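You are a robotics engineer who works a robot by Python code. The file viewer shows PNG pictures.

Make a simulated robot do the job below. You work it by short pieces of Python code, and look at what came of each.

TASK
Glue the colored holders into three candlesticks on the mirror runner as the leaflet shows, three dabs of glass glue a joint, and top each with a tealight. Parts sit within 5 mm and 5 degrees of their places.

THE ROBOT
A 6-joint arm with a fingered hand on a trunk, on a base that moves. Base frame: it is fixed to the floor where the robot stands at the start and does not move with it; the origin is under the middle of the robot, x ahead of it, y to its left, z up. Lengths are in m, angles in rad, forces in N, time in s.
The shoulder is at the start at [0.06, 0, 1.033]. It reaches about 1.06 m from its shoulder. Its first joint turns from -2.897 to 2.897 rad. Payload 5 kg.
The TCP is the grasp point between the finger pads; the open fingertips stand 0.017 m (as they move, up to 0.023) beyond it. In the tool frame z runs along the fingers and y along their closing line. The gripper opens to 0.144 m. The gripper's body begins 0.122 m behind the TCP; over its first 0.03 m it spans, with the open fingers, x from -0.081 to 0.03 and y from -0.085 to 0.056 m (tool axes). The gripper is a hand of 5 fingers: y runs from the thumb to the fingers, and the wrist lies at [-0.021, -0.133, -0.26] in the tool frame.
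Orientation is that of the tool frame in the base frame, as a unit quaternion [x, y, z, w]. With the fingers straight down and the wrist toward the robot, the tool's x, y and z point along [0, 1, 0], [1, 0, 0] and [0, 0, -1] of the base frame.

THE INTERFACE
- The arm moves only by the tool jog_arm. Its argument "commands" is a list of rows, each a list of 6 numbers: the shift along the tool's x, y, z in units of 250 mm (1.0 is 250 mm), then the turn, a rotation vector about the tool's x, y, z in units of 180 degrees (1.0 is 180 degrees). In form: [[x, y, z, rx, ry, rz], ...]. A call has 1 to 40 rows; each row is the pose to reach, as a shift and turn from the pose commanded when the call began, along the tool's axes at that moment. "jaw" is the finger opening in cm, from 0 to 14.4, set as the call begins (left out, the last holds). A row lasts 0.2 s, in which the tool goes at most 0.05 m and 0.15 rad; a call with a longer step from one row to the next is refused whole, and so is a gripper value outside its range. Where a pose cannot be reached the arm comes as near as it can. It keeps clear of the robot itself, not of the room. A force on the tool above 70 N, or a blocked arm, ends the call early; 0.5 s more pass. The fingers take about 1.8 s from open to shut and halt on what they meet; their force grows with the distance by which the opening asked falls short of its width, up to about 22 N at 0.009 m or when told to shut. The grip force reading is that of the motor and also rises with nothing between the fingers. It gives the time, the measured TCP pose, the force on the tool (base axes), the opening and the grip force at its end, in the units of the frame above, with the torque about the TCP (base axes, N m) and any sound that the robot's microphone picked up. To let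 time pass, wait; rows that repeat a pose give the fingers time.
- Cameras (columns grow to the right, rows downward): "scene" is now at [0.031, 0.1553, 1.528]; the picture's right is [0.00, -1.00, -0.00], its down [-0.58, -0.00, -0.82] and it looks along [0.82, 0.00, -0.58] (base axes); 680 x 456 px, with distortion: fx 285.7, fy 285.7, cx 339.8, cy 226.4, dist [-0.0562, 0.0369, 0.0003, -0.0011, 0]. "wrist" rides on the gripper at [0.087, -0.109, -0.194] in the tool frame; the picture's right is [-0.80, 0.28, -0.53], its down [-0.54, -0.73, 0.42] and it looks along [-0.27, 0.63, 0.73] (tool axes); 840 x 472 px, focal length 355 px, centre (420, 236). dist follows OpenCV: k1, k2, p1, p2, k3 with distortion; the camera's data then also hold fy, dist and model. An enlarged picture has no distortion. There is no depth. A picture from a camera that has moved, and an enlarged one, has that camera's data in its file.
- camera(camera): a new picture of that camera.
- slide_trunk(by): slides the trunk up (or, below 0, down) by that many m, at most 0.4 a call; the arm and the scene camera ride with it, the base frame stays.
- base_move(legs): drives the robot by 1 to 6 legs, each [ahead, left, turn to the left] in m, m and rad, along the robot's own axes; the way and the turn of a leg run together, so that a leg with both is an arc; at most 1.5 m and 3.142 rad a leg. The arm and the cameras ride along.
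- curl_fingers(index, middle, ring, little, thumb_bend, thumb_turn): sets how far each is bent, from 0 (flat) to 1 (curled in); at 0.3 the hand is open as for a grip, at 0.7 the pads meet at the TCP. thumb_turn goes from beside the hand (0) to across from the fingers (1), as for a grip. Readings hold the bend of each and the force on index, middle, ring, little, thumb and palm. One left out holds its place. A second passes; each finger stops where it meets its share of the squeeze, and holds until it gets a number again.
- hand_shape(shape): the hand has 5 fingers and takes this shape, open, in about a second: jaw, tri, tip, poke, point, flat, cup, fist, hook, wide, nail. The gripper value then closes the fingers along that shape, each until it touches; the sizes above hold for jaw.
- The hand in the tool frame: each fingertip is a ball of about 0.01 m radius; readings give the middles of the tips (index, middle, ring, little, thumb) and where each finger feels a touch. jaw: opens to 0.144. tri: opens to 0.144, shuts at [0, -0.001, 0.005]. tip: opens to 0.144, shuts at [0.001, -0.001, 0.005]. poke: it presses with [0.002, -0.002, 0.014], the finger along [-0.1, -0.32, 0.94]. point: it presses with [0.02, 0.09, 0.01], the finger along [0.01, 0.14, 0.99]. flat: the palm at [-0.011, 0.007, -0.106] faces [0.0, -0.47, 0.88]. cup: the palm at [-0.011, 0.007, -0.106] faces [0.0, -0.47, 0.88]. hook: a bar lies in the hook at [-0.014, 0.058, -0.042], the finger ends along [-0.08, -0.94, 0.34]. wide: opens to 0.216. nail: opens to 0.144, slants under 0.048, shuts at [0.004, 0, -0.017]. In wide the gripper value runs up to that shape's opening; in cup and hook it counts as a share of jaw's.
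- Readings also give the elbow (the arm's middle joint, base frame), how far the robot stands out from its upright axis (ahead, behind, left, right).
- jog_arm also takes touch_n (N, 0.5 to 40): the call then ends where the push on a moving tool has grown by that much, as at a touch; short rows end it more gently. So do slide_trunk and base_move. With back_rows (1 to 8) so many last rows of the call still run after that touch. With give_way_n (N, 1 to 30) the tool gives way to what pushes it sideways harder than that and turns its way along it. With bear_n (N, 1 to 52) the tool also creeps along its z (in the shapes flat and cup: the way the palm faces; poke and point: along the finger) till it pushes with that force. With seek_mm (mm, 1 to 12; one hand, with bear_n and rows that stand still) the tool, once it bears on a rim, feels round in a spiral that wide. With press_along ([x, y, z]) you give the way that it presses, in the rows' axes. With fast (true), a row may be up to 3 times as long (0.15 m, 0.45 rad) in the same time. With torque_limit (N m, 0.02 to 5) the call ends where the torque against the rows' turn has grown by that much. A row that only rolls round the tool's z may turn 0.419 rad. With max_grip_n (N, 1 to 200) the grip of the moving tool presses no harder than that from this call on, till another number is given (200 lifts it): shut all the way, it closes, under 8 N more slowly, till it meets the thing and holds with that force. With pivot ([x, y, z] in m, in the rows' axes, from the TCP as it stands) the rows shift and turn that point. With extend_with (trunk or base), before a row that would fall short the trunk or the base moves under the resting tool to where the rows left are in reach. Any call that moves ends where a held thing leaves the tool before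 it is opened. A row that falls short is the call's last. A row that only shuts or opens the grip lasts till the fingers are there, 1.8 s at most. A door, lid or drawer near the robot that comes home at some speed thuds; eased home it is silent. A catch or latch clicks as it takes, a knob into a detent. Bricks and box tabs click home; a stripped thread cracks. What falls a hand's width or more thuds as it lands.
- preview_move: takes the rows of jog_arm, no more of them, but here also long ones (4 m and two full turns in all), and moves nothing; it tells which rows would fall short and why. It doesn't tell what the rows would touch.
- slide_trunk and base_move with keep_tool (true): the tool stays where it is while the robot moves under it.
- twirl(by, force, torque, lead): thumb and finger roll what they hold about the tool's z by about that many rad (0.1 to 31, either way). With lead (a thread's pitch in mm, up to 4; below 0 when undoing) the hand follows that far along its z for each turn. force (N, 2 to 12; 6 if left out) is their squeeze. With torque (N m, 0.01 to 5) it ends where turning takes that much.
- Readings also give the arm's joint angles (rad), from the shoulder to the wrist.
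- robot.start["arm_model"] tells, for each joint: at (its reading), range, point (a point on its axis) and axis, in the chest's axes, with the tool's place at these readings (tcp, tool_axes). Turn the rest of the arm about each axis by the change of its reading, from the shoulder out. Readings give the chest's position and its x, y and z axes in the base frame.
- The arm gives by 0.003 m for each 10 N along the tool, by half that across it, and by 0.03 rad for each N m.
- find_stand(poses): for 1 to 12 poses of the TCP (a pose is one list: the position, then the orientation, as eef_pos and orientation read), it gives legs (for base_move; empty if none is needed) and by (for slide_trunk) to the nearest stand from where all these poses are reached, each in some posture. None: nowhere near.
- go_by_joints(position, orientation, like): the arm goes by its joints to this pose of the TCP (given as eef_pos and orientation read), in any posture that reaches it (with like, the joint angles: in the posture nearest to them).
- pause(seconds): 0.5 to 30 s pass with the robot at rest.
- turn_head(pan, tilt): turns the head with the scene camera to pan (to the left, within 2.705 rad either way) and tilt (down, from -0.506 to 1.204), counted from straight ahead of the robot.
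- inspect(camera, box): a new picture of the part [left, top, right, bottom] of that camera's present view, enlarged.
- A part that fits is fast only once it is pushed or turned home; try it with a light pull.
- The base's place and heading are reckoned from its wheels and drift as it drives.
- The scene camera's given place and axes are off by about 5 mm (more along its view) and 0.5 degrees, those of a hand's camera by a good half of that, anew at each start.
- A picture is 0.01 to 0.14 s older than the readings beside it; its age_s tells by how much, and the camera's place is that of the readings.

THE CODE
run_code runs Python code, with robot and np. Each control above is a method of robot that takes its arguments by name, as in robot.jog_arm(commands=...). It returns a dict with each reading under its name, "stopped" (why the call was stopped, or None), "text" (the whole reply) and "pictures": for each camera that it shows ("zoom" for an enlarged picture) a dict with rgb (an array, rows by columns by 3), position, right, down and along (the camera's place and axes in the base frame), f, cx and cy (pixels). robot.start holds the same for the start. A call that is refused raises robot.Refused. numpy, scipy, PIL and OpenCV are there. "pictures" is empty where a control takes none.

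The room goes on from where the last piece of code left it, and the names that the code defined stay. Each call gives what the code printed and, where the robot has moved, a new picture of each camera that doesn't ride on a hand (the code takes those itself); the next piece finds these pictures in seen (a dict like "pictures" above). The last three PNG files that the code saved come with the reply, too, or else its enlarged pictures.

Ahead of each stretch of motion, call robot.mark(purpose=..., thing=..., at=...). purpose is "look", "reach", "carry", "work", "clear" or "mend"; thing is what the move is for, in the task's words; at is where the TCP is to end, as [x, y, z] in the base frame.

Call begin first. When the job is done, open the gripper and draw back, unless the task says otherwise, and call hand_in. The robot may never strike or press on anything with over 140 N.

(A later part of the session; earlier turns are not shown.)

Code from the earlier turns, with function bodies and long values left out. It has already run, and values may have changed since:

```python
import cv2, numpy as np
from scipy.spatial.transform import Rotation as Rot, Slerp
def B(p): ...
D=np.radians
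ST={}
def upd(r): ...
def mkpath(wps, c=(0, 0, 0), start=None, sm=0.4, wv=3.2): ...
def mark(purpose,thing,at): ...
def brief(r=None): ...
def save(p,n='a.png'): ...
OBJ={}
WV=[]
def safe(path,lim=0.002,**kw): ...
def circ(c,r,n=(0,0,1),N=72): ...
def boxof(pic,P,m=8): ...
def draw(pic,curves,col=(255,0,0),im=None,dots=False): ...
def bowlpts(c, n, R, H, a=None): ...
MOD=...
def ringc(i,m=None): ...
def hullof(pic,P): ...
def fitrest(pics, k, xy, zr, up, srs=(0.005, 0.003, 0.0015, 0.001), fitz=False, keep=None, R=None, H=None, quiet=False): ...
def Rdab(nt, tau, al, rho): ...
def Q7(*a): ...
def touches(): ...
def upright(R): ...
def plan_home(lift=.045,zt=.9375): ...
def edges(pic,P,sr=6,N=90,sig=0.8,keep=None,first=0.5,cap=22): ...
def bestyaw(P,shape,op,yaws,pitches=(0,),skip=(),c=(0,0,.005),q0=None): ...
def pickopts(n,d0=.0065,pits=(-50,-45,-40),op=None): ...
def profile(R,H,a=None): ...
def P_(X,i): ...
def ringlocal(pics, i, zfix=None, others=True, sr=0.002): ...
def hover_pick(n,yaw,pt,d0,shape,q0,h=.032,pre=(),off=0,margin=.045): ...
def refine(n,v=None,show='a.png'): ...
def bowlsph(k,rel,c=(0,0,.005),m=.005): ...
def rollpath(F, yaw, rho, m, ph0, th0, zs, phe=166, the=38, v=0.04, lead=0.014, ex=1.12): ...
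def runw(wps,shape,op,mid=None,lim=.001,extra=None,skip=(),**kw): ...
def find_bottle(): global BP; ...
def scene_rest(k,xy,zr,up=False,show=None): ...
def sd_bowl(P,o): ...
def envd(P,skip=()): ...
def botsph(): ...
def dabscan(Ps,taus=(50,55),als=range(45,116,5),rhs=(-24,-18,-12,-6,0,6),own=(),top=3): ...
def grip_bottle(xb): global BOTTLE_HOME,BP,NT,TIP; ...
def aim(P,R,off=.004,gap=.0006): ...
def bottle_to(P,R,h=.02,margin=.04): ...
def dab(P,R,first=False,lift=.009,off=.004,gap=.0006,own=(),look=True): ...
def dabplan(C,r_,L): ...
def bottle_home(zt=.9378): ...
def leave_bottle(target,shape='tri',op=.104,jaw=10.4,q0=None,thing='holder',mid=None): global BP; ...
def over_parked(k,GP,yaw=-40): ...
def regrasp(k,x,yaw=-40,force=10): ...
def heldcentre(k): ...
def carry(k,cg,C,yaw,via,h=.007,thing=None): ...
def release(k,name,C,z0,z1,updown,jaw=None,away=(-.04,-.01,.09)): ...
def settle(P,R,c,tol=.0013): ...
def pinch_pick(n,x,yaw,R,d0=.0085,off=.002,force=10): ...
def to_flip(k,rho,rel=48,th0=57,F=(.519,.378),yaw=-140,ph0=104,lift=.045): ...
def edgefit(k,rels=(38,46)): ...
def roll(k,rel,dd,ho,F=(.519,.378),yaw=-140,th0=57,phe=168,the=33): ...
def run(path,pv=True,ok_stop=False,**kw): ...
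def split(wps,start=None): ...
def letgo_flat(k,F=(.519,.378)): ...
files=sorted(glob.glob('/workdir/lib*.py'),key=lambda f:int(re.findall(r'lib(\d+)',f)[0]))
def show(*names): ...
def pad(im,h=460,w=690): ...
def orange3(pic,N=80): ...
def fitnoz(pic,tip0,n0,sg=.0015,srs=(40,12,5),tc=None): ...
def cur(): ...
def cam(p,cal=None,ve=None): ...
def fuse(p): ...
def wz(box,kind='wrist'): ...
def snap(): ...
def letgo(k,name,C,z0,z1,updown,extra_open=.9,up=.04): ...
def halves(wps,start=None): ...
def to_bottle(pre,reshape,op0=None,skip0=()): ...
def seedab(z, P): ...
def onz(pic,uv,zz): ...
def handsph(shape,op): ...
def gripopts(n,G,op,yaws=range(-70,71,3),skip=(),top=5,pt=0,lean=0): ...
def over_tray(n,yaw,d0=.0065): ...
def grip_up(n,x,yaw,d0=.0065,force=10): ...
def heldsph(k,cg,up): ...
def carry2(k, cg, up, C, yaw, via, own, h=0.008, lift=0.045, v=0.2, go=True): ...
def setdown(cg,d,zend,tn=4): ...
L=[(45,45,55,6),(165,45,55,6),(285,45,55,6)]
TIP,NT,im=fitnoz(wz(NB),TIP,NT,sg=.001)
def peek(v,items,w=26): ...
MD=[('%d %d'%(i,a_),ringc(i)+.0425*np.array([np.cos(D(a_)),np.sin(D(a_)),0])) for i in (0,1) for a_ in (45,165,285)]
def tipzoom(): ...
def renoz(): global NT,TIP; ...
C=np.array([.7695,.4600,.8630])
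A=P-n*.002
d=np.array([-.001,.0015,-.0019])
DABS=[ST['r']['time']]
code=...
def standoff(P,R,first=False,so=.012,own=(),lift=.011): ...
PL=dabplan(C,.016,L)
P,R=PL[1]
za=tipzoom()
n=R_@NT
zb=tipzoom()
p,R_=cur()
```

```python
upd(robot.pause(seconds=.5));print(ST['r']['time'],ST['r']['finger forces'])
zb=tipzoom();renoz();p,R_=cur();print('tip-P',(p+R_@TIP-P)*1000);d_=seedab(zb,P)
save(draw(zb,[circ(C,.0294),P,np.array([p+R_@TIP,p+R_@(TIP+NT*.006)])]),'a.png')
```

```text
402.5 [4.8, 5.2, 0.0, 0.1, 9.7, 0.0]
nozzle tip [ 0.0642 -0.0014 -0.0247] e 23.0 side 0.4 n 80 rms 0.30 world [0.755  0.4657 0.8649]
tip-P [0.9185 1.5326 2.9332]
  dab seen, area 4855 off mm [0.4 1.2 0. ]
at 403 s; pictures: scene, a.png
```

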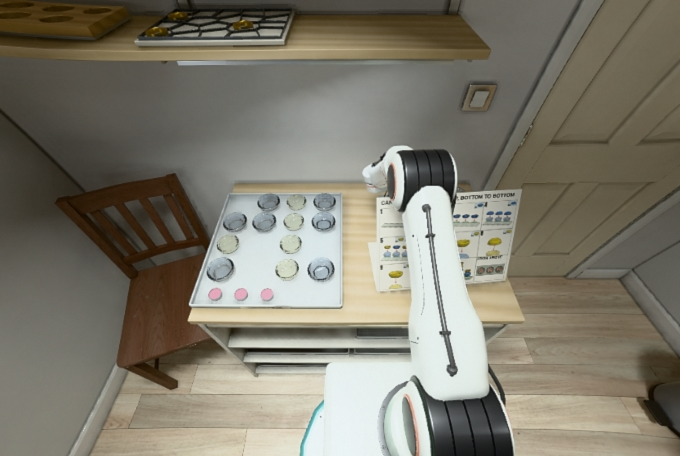

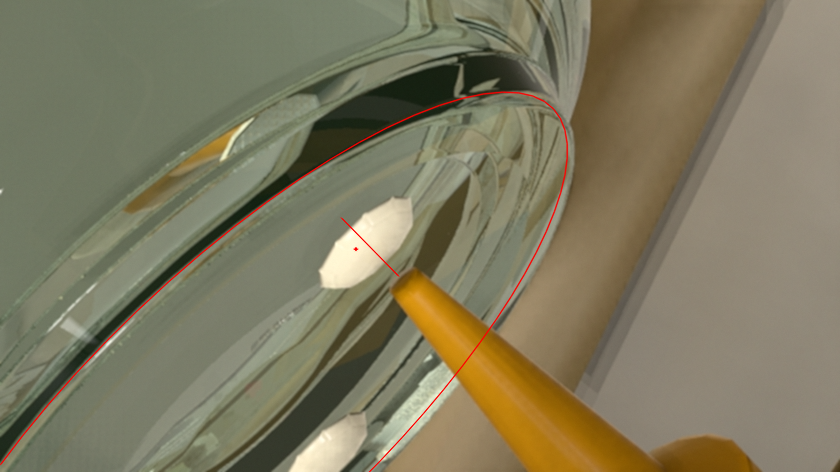

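```python
code='''
def dab2(P,R,first=False,own=(),d=.0028,fix=None,curves=None):
    standoff(P,R,first,own=own)
    upd(robot.jog_arm(commands=[[0]*6]*3,jaw=0,max_grip_n=10));renoz()
    if fix: P=fix(P)
    p,R_=cur();n=R_@NT
    pa=mkpath([(P-n*.007,R_,.03),(P-n*d,R_,.014)],TIP,sm=.1);run(pa+[pa[-1]]*2,pv=False);DABS.append(ST['r']['time'])
    z=tipzoom();p,R_=cur();print('t',DABS[-1],'tip-P',((p+R_@TIP-P)*1000).round(1),'F',ST['r'].get('mean force'));s=seedab(z,P)
    return draw(z,(curves or [])+[P,np.array([p+R_@TIP,p+R_@(TIP+NT*.006)])]),s,P
'''
open('/workdir/lib44.py','w').write(code);exec(code)
DABS.append(402.5)
im,s,_=dab2(*PL[2],own=('s1',),curves=[circ(C,.0294)]);save(im,'a.png')
v=snap();save(wz(boxof(v,circ(C,.04),8)),'b.png');save(peek(v,MD),'c.png')
```

```text
nozzle tip [ 0.064  -0.0005 -0.0254] e 23.7 side 1.1 n 80 rms 0.33 world [0.7791 0.4502 0.8696]
t 405.6 tip-P [1.7 0.9 1.6] F [-0.37, -0.22, -0.54]
  dab seen, area 4734 off mm [-0.8 -0.6  0. ]
at 406 s; pictures: scene, a.png, b.png, c.png
```

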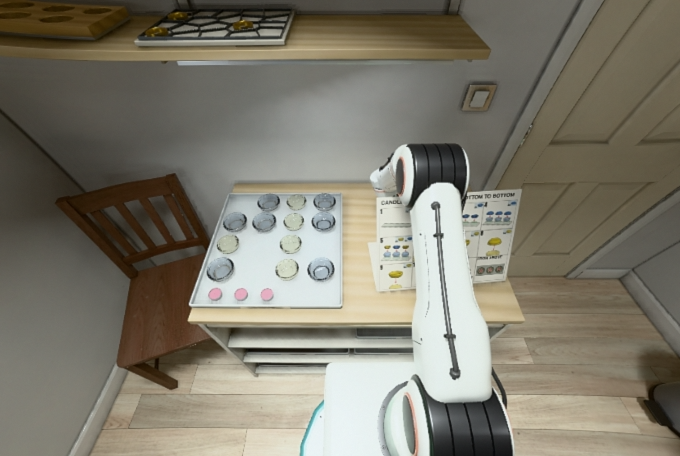

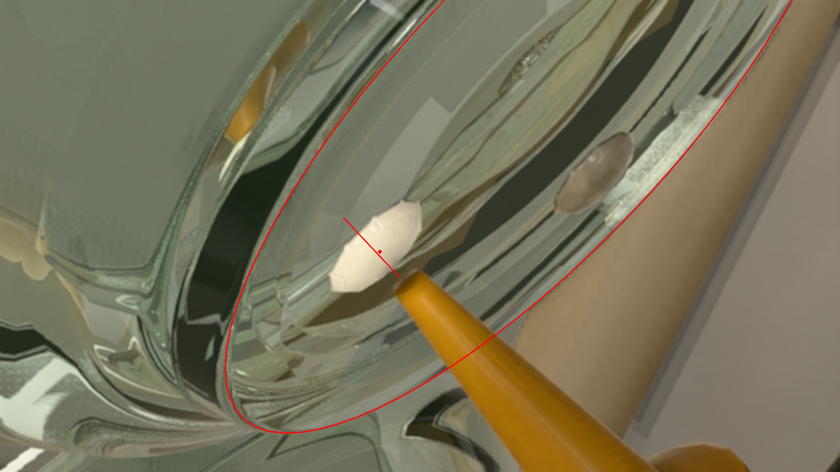

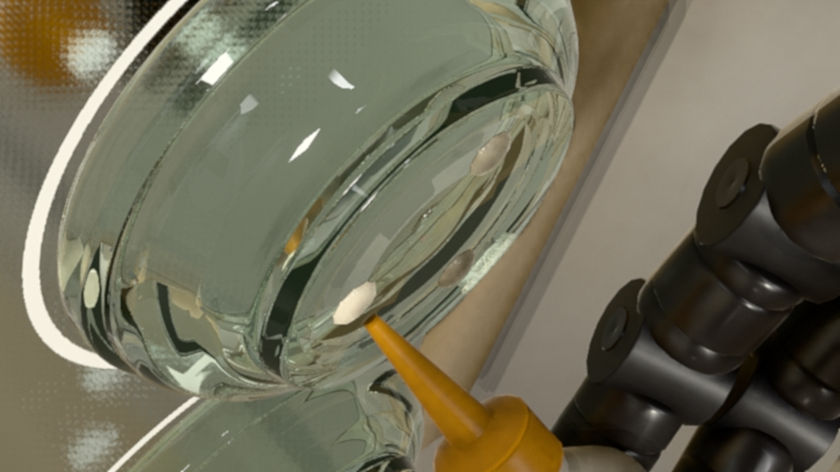

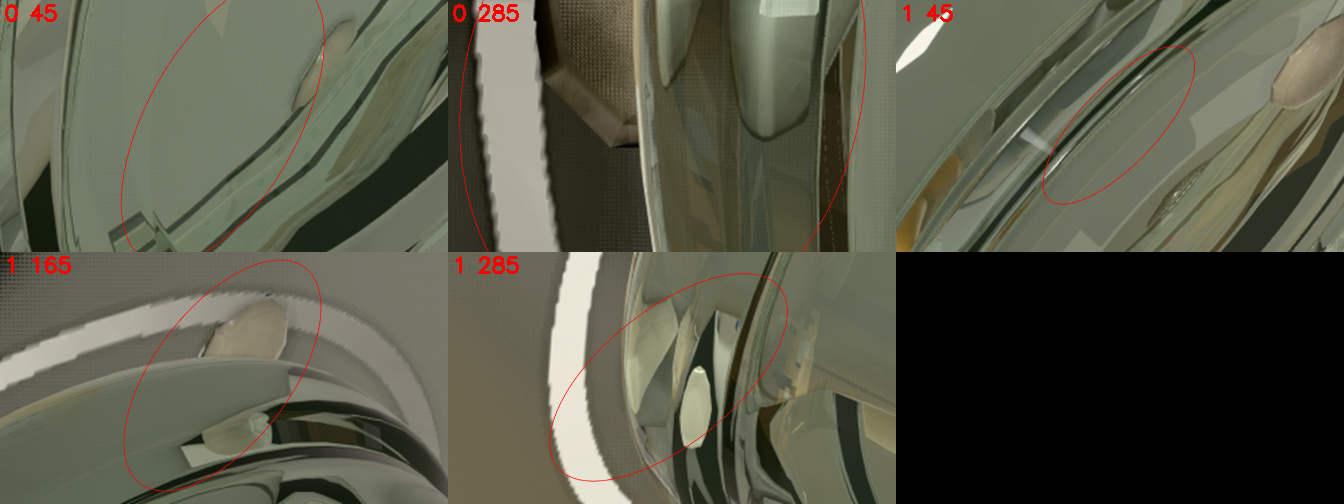

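```python
OBJ['s1'][:2]=[.7695,.4603]
print(gripopts('s1',np.array([.7700,.4605,.890-.0065]),.0966,range(-90,30,4)))
bottle_home();leave_bottle(over_tray('b4',-52),op=.0966,jaw=9.7,thing='blue holder',q0=Q7(-.8,.8,1.7,-1.2,1.4,1.7));brief()
x=refine('b4')
```

```text
[(0.0311, -26, 's2b', 'mtip', 0.3, 0.69), (0.0269, -30, 's2b', 'mtip', 0.35, 0.85), (0.0229, -34, 's2b', 'mtip', 0.4, 0.98), (0.0189, -38, 's2b', 'mtip', 0.46, 1.08), (0.0151, -42, 's2b', 'mtip', 0.52, 1.15)]
stop: stopped in row 4: the force on the tool changed by as much a
bottle tip [0.3823 0.0861 0.9381] t 415.5
rows 47 ikerr 0.0000 maxdq 0.15 q_end [-0.77  1.27  0.61 -1.16  1.66  1.35] |q6|min 1.62 {}
t 428.5 tcp [0.168  0.365  0.8891] pinch [0.1628 0.3695 0.8835] F [0.5649 0.0295 0.4   ] M [-0.0074  0.0067 -0.04  ] open 0.1001 ff [0.0, 0.0, 0.0, 0.0, 0.0, 0.1] tips [0.0132 0.0581 0.0064] [ 0.0005 -0.0609  0.0048] q [-0.773  1.255  0.644 -1.161  1.651  1.363]
rest [0.1678 0.364  0.8542] n [85] rms 0.50
shift mm [ 1.1 -1.3  0.7]
at 429 s; pictures: scene, a.png
```

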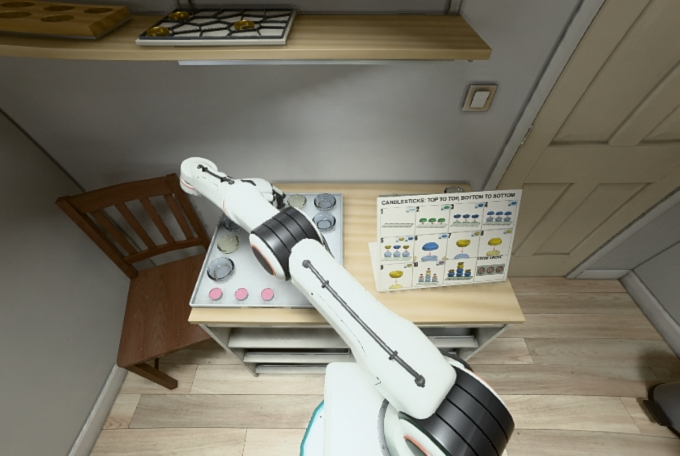

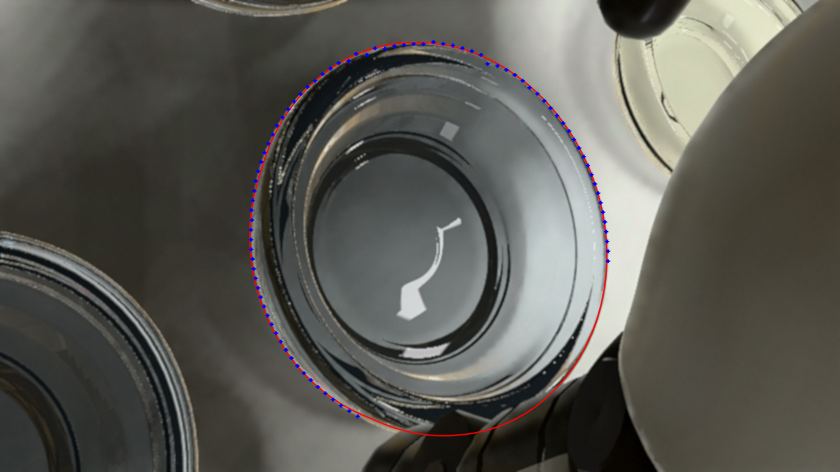

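```python
code='''
def inhand(k,cg,up,show='c.png'):
    p,R=cur();v=WV[-1];c=p+R@cg;z=wz(boxof(v,bowlpts(c,[0,0,1 if up else -1],MOD['R'][k],MOD['H'][k]),10))
    xh,im=fitrest([z],k,c[:2],c[2],up,srs=(.003,.0015,.001),quiet=True);save(im[0],show);g=R.T@(xh-p);tc=touches()
    yt=(np.mean([t[1] for t in tc[:-1]])+.001+tc[-1][1])/2 if len(tc)>1 else None
    print('cg model',cg,'seen',g,'touch y',yt);return (g+cg)/2
'''
open('/workdir/lib45.py','w').write(code);exec(code)
cg=grip_up('b4',x,-52);cg=inhand('b',cg,True)
C=np.array([.7705,.4605,.890])
carry2('b',cg,True,C,-42,[(.40,.41,.925),(.60,.45,.93),(.72,.46,.925)],'s1');brief()
v=snap();p,R=cur();c=p+R@cg;print('held by model',c,'since first dab',ST['r']['time']-DABS[0])
G0=np.r_[C[:2],.8328];z=wz(boxof(v,np.r_[circ(G0,.056),circ(c,.046)],8));Cn=ringlocal([z],1)
xh,im=fitrest([z],'b',c[:2],c[2],True,srs=(.002,.001));xg,im2=fitrest([z],'g',Cn[:2],Cn[2],False,srs=(.0015,.001),keep=lambda P:P[:,0]<G0[0]-.015)
a=draw(z,[hullof(z,bowlpts(xg,[0,0,-1],MOD['R']['g'],.03))],col=(0,255,0),im=im[0]);save(draw(z,[circ(Cn,.0489)],col=(255,255,0),im=a),'a.png');save(z,'b.png')
```

```text
rows 5 ikerr 0.0000 maxdq 0.02 q_end [-0.77  1.31  0.64 -1.14  1.6   1.42] |q6|min 1.60 {}
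t 431.7 tcp [0.167  0.3636 0.8514] pinch [0.1614 0.3672 0.8463] F [0.0374 0.6392 0.7   ] M [-0.0007  0.0141  0.    ] open 0.0797 ff [5.9, 3.2, 0.0, 0.0, 8.9, 0.0] tips [0.0121 0.048  0.0055] [ 0.0004 -0.0525  0.0048] q [-0.775  1.306  0.641 -1.143  1.593  1.424]
  > mean force: [0.09, 0.0, 0.06]
  > touch: [[0.0114, 0.0405, 0.0048], [-0.0097, 0.0408, 0.0054], -, -, [-0.0005, -0.0435, 0.0039]]
cg model [ 0.0002 -0.0001 -0.0018] seen [-0.0002 -0.0015 -0.0018] touch y -0.0009249999999999953
rows 16 ikerr 0.0000 maxdq 0.16 q_end [ 0.14  0.77  1.47 -0.96  0.55  1.12] |q6|min 0.55 {'y2': (0.022, 'held', 1), 's1': (0.0279, 'held', 15)}
rows 3 ikerr 0.0000 maxdq 0.03 q_end [ 0.16  0.81  1.46 -0.98  0.51  1.15] |q6|min 0.51 {'s2b': (0.0148, 'mtip', 2)}
t 437.2 tcp [0.7704 0.4588 0.8968] pinch [0.7643 0.4614 0.8916] F [-1.2115  0.1491 -0.9   ] M [ 0.003  -0.0565 -0.02  ] open 0.0783 ff [5.9, 3.2, 0.0, 0.1, 9.1, 0.1] tips [0.0121 0.048  0.0055] [ 0.0004 -0.0525  0.0048] q [ 0.155  0.799  1.468 -1.005  0.524  1.173]
  > touch: [[0.0116, 0.0417, 0.0056], [-0.0081, 0.04, 0.0051], -, -, [0.0003, -0.0435, 0.0048]]
held by model [0.7703 0.4579 0.8985] since first dab 38.099999999999966
ring 1 [0.7705 0.4586 0.8333] shift mm [ 1.  -2.9 -0. ] n [(0, 26), (1, 39), (2, 3)]
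rest [0.7695 0.4568 0.8985] n [46] rms 0.65
rest [0.7701 0.4585 0.8333] n [46] rms 0.77
at 437 s; pictures: scene, c.png, a.png, b.png
```

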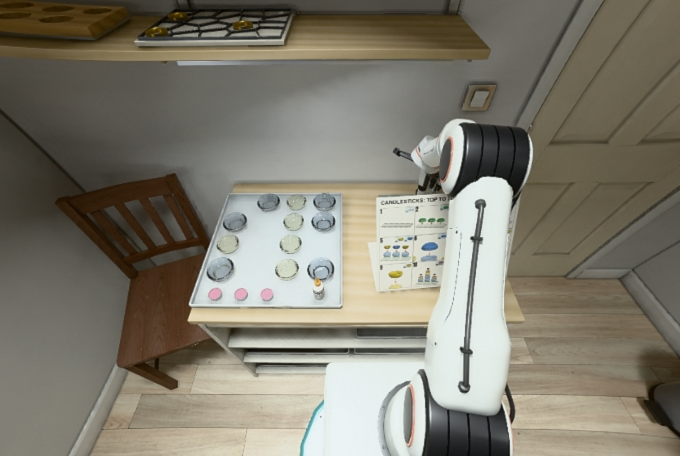

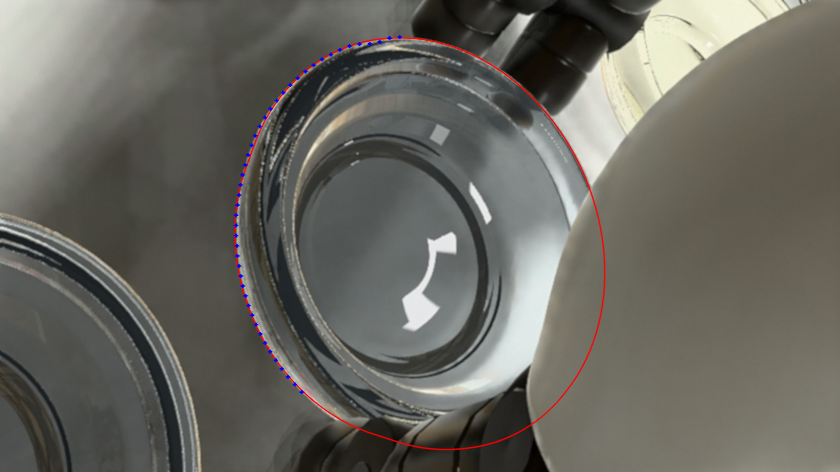

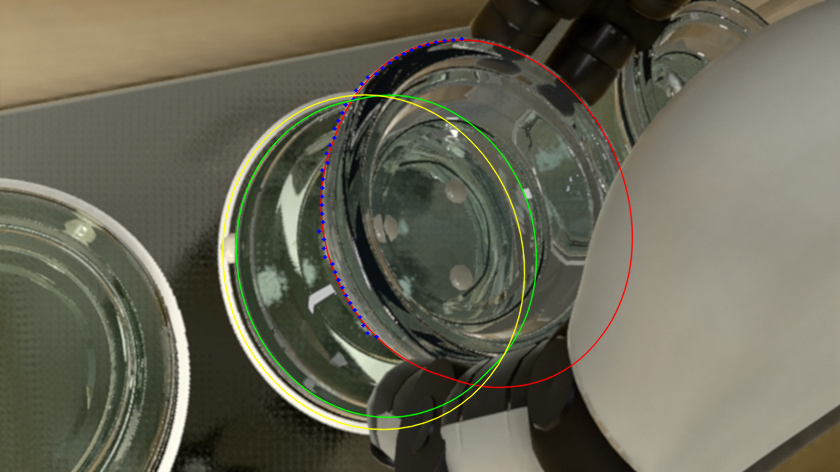

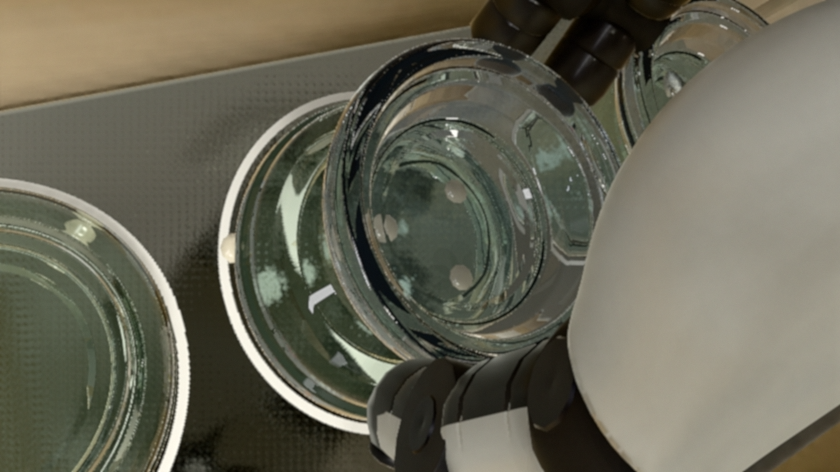

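```python
c,v=setdown(cg,[0.0004,.0012],.8895)
z=wz(boxof(v,np.r_[circ(G0,.056),circ(c,.046)],8));Cn=ringlocal([z],1)
xh,im=fitrest([z],'b',c[:2],c[2],True,srs=(.002,.001));print('blue-ring mm',(xh-Cn)*1000)
save(z,'a.png');save(peek(v,MD),'b.png')
zz=wz(boxof(v,circ(ringc(0),.05),4));save(draw(zz,[circ(ringc(0)+[.001,-.003,0],r_) for r_ in (.0489,)]),'c.png')
```

```text
t 438.5 tcp [0.77   0.4617 0.8854] pinch [0.7639 0.4643 0.8803] F [ 0.0222 -0.4237  2.4   ] M [-0.0305  0.0409 -0.01  ] open 0.0784 ff [5.6, 3.2, 0.1, 0.0, 9.8, 0.0] tips [0.0121 0.048  0.0055] [ 0.0004 -0.0525  0.0048] q [ 0.157  0.824  1.456 -1.019  0.515  1.196]
  > touch: [[0.011, 0.0397, 0.0052], [-0.0083, 0.0403, 0.0051], -, -, [-0.0005, -0.0449, 0.0039]]
held by model [0.7708 0.4613 0.8879] since first dab 39.4
ring 1 [0.7707 0.4599 0.8338] shift mm [ 1.2 -1.6  0.5] n [(0, 27), (1, 37), (2, 0)]
rest [0.7699 0.46   0.8878] n [47] rms 0.63
blue-ring mm [-0.818   0.1804 54.029 ]
at 439 s; pictures: scene, a.png, b.png, c.png
```

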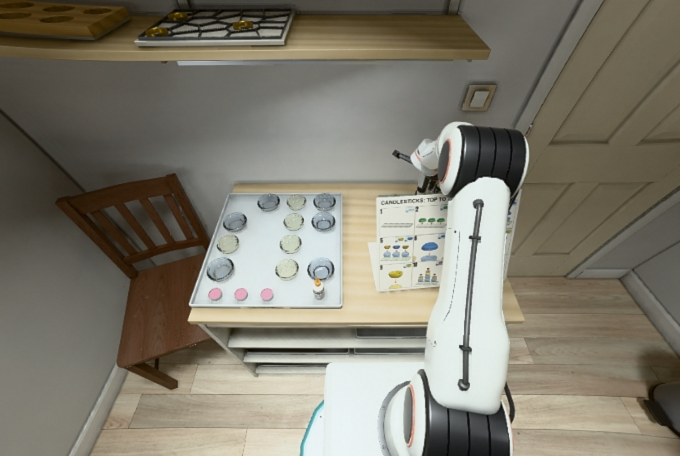

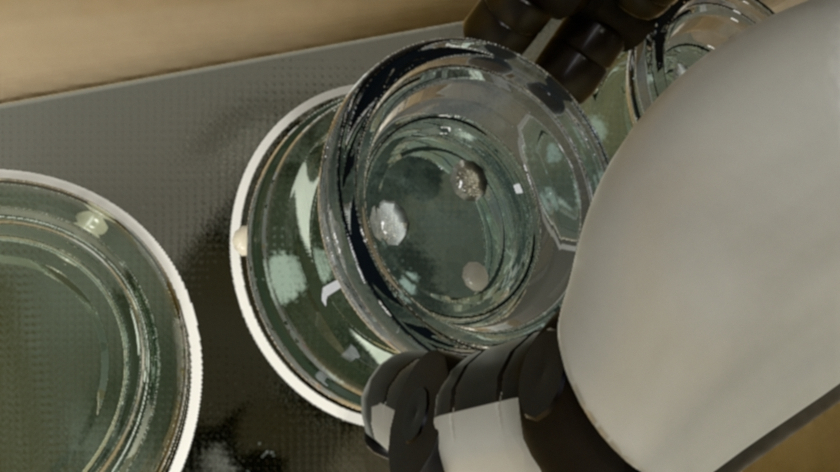

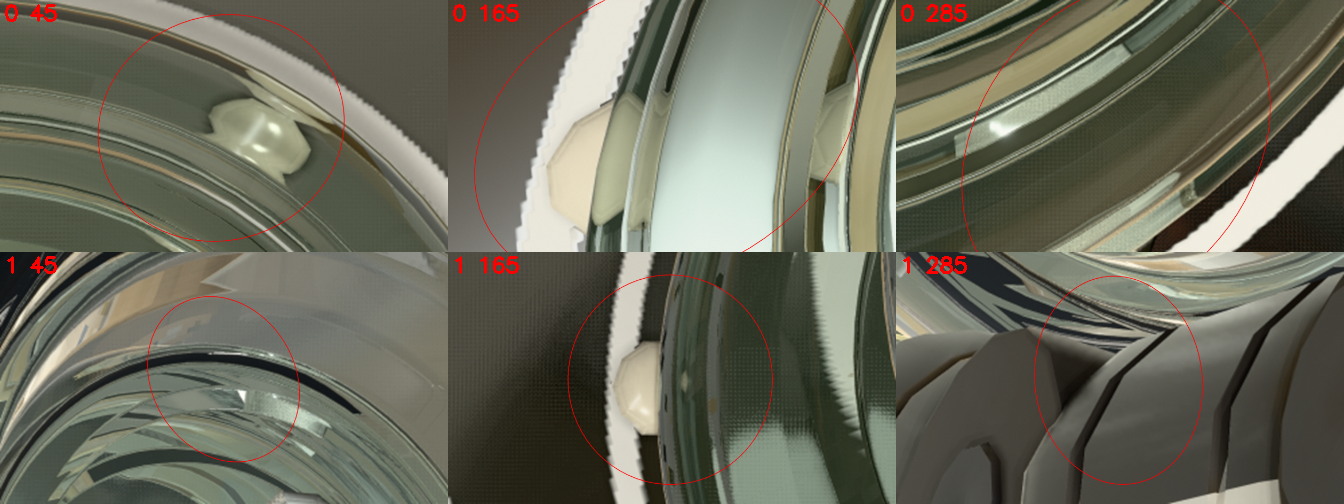

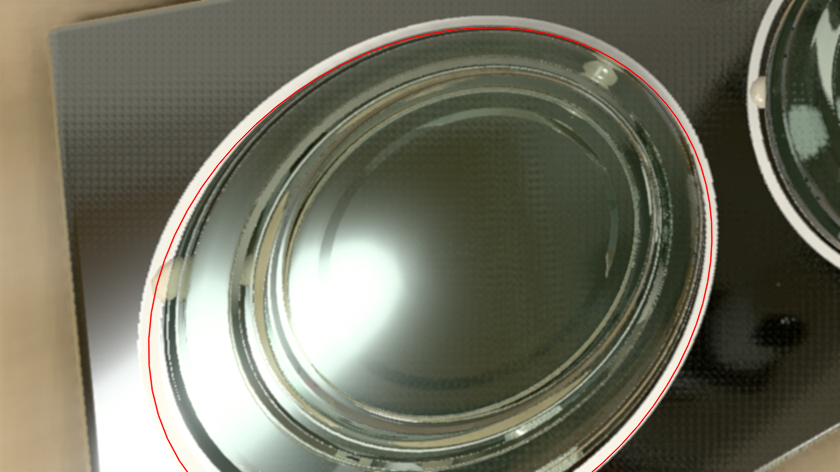

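```python
p,R=cur();run([(p-[0,0,.0015],R)]*3,pv=False);brief()
v=snap();z=wz(boxof(v,circ(np.r_[c[:2],.863],.034),4));save(z,'a.png');p,R=cur();print(R[:,2])
```

```text
t 439.2 tcp [0.7699 0.4617 0.8852] pinch [0.7637 0.4641 0.8799] F [-0.6992 -1.5235  3.    ] M [-0.0297  0.0268  0.01  ] open 0.0784 ff [5.5, 3.4, 0.0, 0.0, 9.8, 0.0] tips [0.012  0.0475 0.0058] [ 0.0004 -0.0525  0.0048] q [ 0.157  0.826  1.454 -1.018  0.517  1.194]
  > mean force: [-1.14, -0.82, 3.66]
  > touch: [[0.0109, 0.0398, 0.0038], [-0.0085, 0.0411, 0.0041], -, -, [0.0, -0.0448, 0.0036]]
[ 0.0009  0.0082 -1.    ]
at 439 s; pictures: scene, a.png
```

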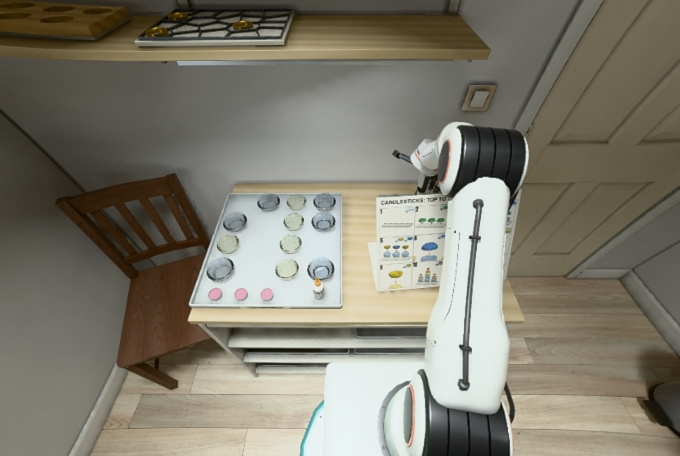

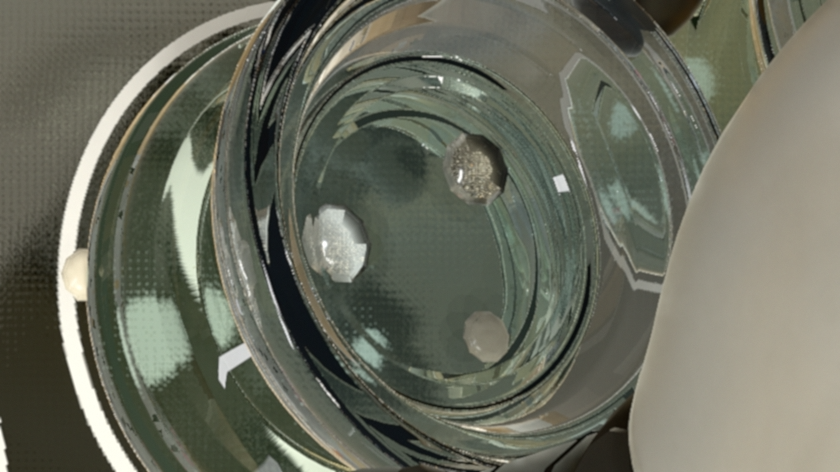

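```python
pre=letgo('b','s1b',[.7700,.4603],.862,.890,1);brief()
v=snap();z=wz(boxof(v,circ(np.r_[c[:2],.863],.034),4));save(z,'a.png')
z=wz(boxof(v,circ(c,.046),6));save(z,'b.png')
```

```text
open 0.0965 [0.0, 0.0, 0.0, 0.0, 0.0, 0.0]
t 441.8 tcp [0.77   0.4617 0.8854] pinch [0.7639 0.4652 0.8804] F [ 0.2972 -0.2677  0.2   ] M [-0.0052 -0.0357 -0.03  ] open 0.0965 ff [0.0, 0.0, 0.0, 0.0, 0.0, 0.0] tips [0.0133 0.0571 0.0059] [ 0.0005 -0.0602  0.0042] q [ 0.157  0.824  1.456 -1.021  0.515  1.196]
  > mean force: [0.03, 0.0, 0.17]
at 442 s; pictures: scene, a.png, b.png
```

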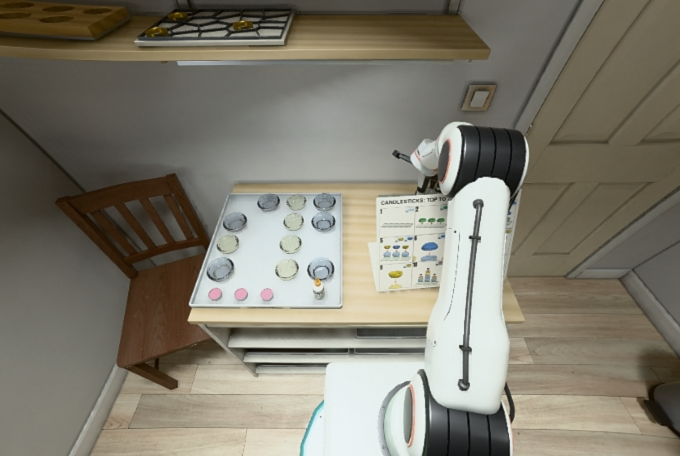

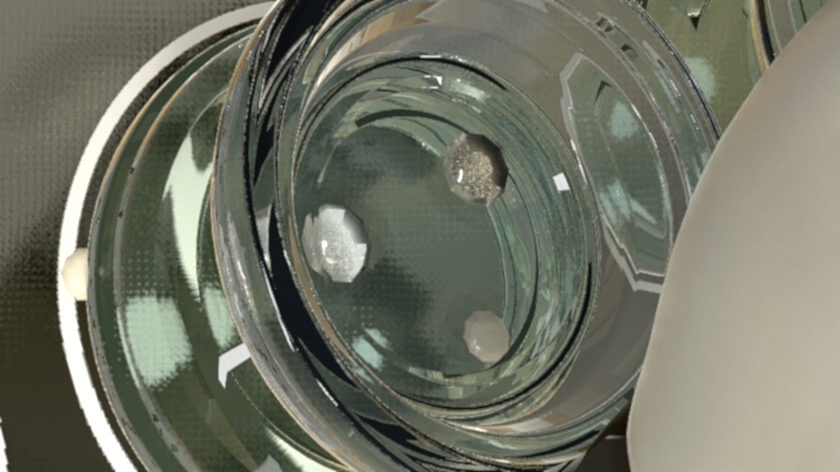

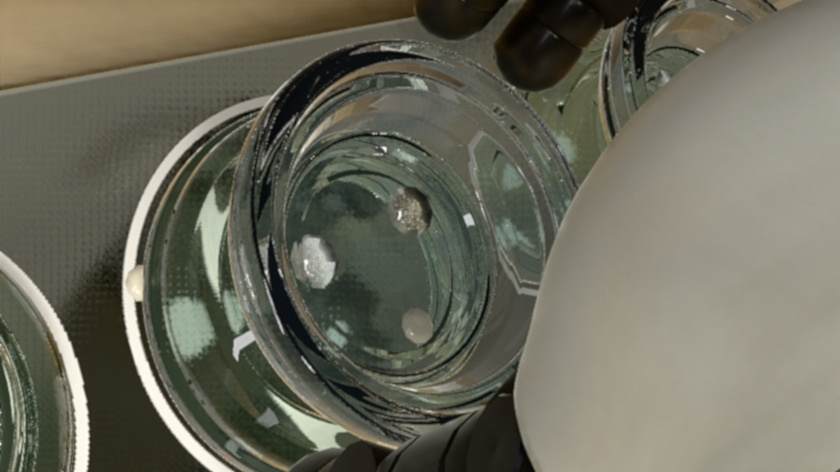

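```python
p,R=cur();mark('mend','blue holder, spread the third dab',p)
upd(robot.jog_arm(commands=[[0]*6]*2,jaw=0,max_grip_n=10));brief()
v=snap();za=wz(boxof(v,circ(np.r_[c[:2],.863],.034),4));save(za,'a.png')
p,R=cur();cgx=np.array([0,-.0015,0]);c0=p+R@cgx
pa=mkpath([(c0-[0,0,.0008],Rot.from_euler('z',D(9)).as_matrix()@R,.02,.25)],cgx,sm=.1);run(pa+[pa[-1]],pv=False);brief()
v=snap();zb=wz(boxof(v,circ(np.r_[c[:2],.863],.034),4));save(zb,'b.png')
```

```text
t 443.6 tcp [0.7701 0.4618 0.8851] pinch [0.764  0.464  0.8803] F [0.1412 0.0074 0.5   ] M [-0.0424 -0.0022 -0.02  ] open 0.0778 ff [5.1, 4.9, 0.0, 0.0, 10.0, 0.0] tips [0.0124 0.0478 0.0055] [-0.0005 -0.053   0.0041] q [ 0.157  0.824  1.456 -1.023  0.515  1.197]
  > mean force: [-0.11, 0.03, 0.02]
  > touch: [[0.0108, 0.0411, 0.0052], [-0.0094, 0.0413, 0.0051], -, -, [0.0005, -0.0443, 0.0042]]
t 445.1 tcp [0.7696 0.4622 0.8821] pinch [0.7627 0.4642 0.8769] F [-1.2637 -0.2077  2.3   ] M [ 0.0208  0.0082 -0.09  ] open 0.0767 ff [3.8, 5.0, 0.0, 0.1, 8.3, 0.0] tips [0.013  0.0471 0.0062] [ 0.0007 -0.0514  0.0042] q [ 0.188  0.815  1.484 -0.911  0.374  1.019]
  > touch: [[0.0087, 0.0413, 0.0018], [-0.0106, 0.04, 0.0027], -, -, [-0.0011, -0.043, 0.0007]]
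at 445 s; pictures: scene, a.png, b.png
```

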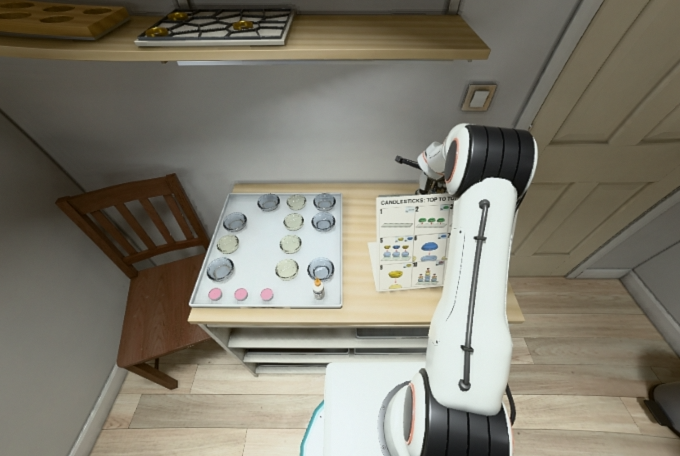

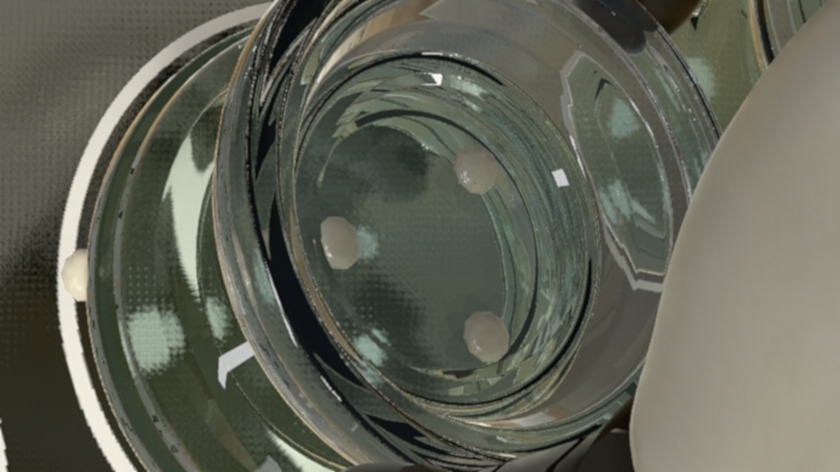

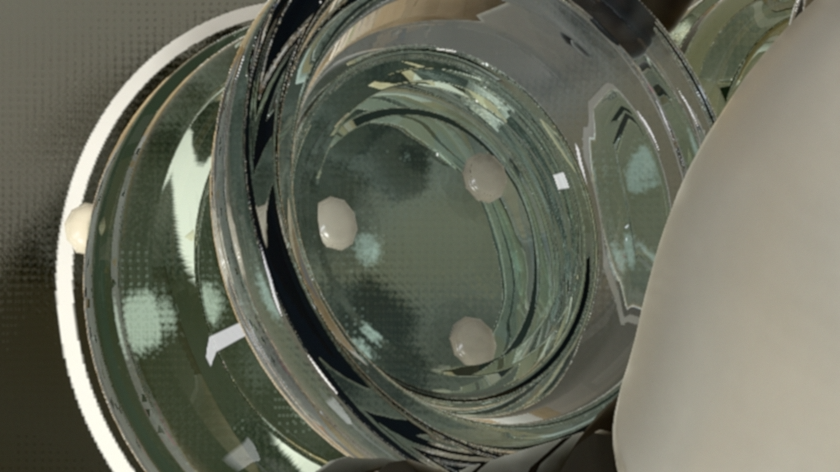

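```python
upd(robot.pause(seconds=.8));brief()
v=snap();zb=wz(boxof(v,circ(np.r_[c[:2],.863],.034),4));save(zb,'b.png')
```

```text
t 445.9 tcp [0.7695 0.4621 0.8821] pinch [0.7627 0.4638 0.8764] F [-1.2632  1.1377  2.9   ] M [-0.0074  0.0067 -0.08  ] open 0.0767 ff [4.0, 5.1, 0.0, 0.0, 8.3, 0.0] tips [0.013  0.0471 0.0062] [ 0.     -0.0519  0.0053] q [ 0.188  0.815  1.484 -0.908  0.374  1.016]
  > mean force: [0.32, 0.21, 2.5]
  > touch: [[0.0104, 0.0408, 0.0016], [-0.0103, 0.0406, 0.0027], -, -, [0.0004, -0.043, 0.0011]]
at 446 s; pictures: scene, b.png
```

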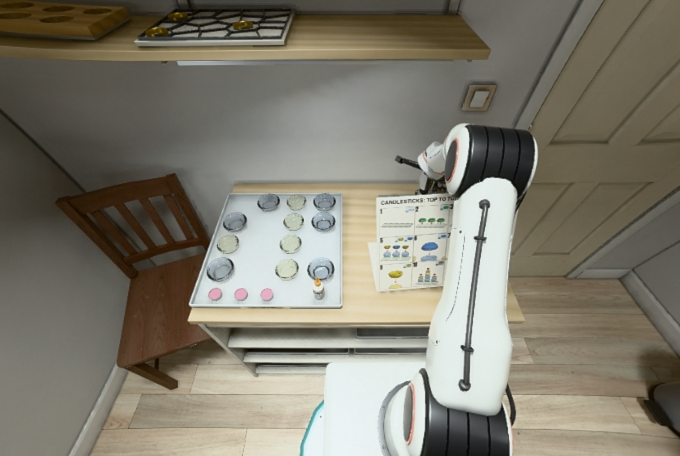

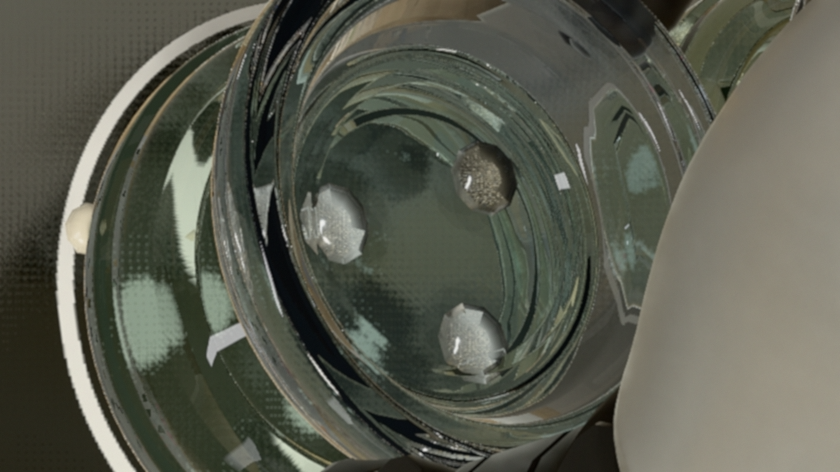

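```python
pre=letgo('b','s1b',[.7700,.4603],.862,.890,1);brief()
v=snap();z=wz(boxof(v,np.r_[circ(G0,.056),circ(c,.046)],8));Cn=ringlocal([z],1)
xh,im=fitrest([z],'b',c[:2],.8895,True,srs=(.002,.001));print('blue-ring mm',(xh-Cn)*1000);save(im[0],'a.png')
save(wz(boxof(v,circ(np.r_[c[:2],.863],.034),4)),'b.png')
```

```text
open 0.0963 [0.0, 0.0, 0.0, 0.1, 0.0, 0.1]
t 447.6 tcp [0.7698 0.4617 0.8818] pinch [0.7645 0.4646 0.8773] F [-0.1265 -0.2898 -0.4   ] M [ 0.    0.   -0.01] open 0.0963 ff [0.0, 0.0, 0.0, 0.1, 0.0, 0.1] tips [0.0122 0.0575 0.0058] [-0.0003 -0.0585  0.0033] q [ 0.19   0.815  1.485 -0.908  0.37   1.016]
  > mean force: [0.07, 0.25, 0.64]
ring 1 [0.7705 0.4591 0.8355] shift mm [ 1.  -2.4  2.2] n [(0, 33), (1, 36), (2, 0)]
rest [0.7694 0.4605 0.8895] n [50] rms 0.67
blue-ring mm [-1.0546  1.4294 53.9525]
at 448 s; pictures: scene, a.png, b.png
```

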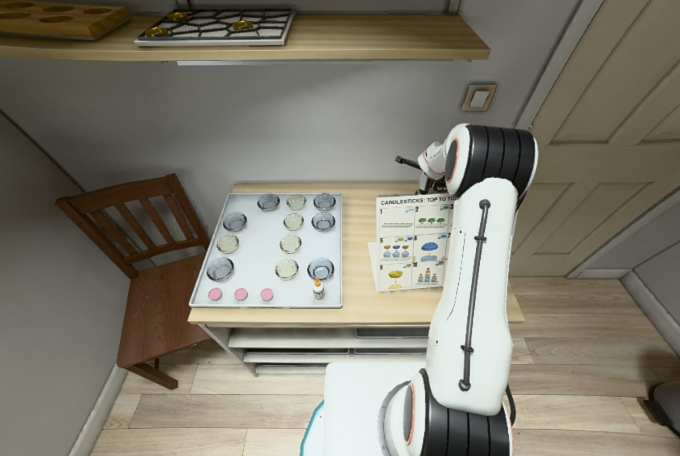

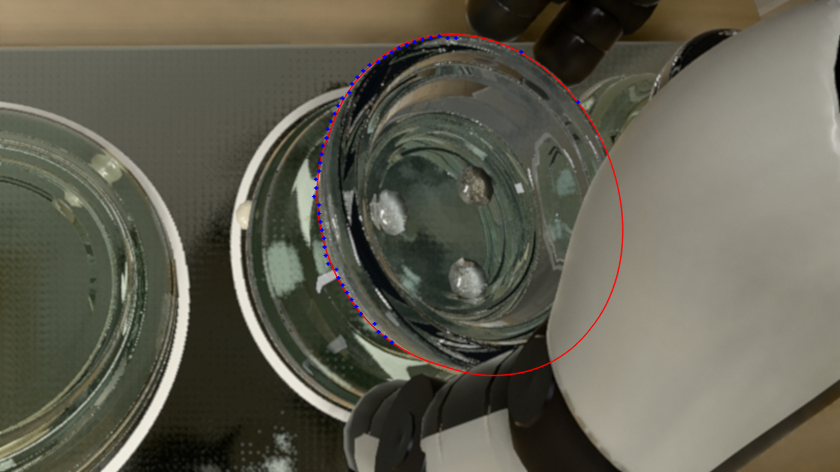

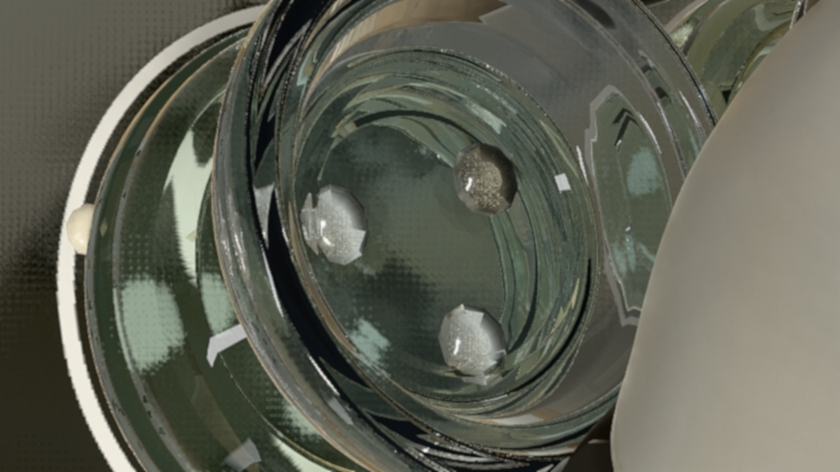

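```python
pre+= [(pre[0][0]+[-.04,-.005,.025],pre[0][1],.18)]
to_bottle(pre,False);brief()
xb,im=find_bottle();im=grip_bottle(xb);save(im,'a.png')
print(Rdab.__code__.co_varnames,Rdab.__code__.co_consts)
for f in files:
    t=open(f).read()
    if 'def Rdab' in t: print(t[t.index('def Rdab'):][:700])
```

```text
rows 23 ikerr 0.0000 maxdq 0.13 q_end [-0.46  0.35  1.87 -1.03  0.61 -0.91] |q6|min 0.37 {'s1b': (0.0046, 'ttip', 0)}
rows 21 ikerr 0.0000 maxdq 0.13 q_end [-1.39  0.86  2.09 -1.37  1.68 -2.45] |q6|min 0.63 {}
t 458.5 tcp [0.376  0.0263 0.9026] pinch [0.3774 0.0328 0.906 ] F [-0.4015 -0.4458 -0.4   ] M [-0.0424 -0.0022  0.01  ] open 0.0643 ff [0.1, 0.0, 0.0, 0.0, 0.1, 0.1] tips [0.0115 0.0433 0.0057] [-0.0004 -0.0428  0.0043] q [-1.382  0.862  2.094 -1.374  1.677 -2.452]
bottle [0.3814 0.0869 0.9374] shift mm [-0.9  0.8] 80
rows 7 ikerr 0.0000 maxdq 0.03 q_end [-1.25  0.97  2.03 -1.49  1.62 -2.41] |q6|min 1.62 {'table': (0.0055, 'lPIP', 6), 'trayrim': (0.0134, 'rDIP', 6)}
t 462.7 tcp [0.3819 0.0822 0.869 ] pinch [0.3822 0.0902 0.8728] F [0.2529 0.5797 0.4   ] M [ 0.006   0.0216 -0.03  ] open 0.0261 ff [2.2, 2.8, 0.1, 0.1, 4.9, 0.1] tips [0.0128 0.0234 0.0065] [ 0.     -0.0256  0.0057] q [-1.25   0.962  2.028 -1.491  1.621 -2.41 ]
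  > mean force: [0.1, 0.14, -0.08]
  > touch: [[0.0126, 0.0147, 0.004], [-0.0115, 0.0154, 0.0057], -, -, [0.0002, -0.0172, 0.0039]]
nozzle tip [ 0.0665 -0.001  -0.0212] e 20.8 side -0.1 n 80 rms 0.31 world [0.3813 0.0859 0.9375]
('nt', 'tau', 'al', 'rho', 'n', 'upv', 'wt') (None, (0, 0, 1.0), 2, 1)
at 463 s; pictures: scene, a.png
```

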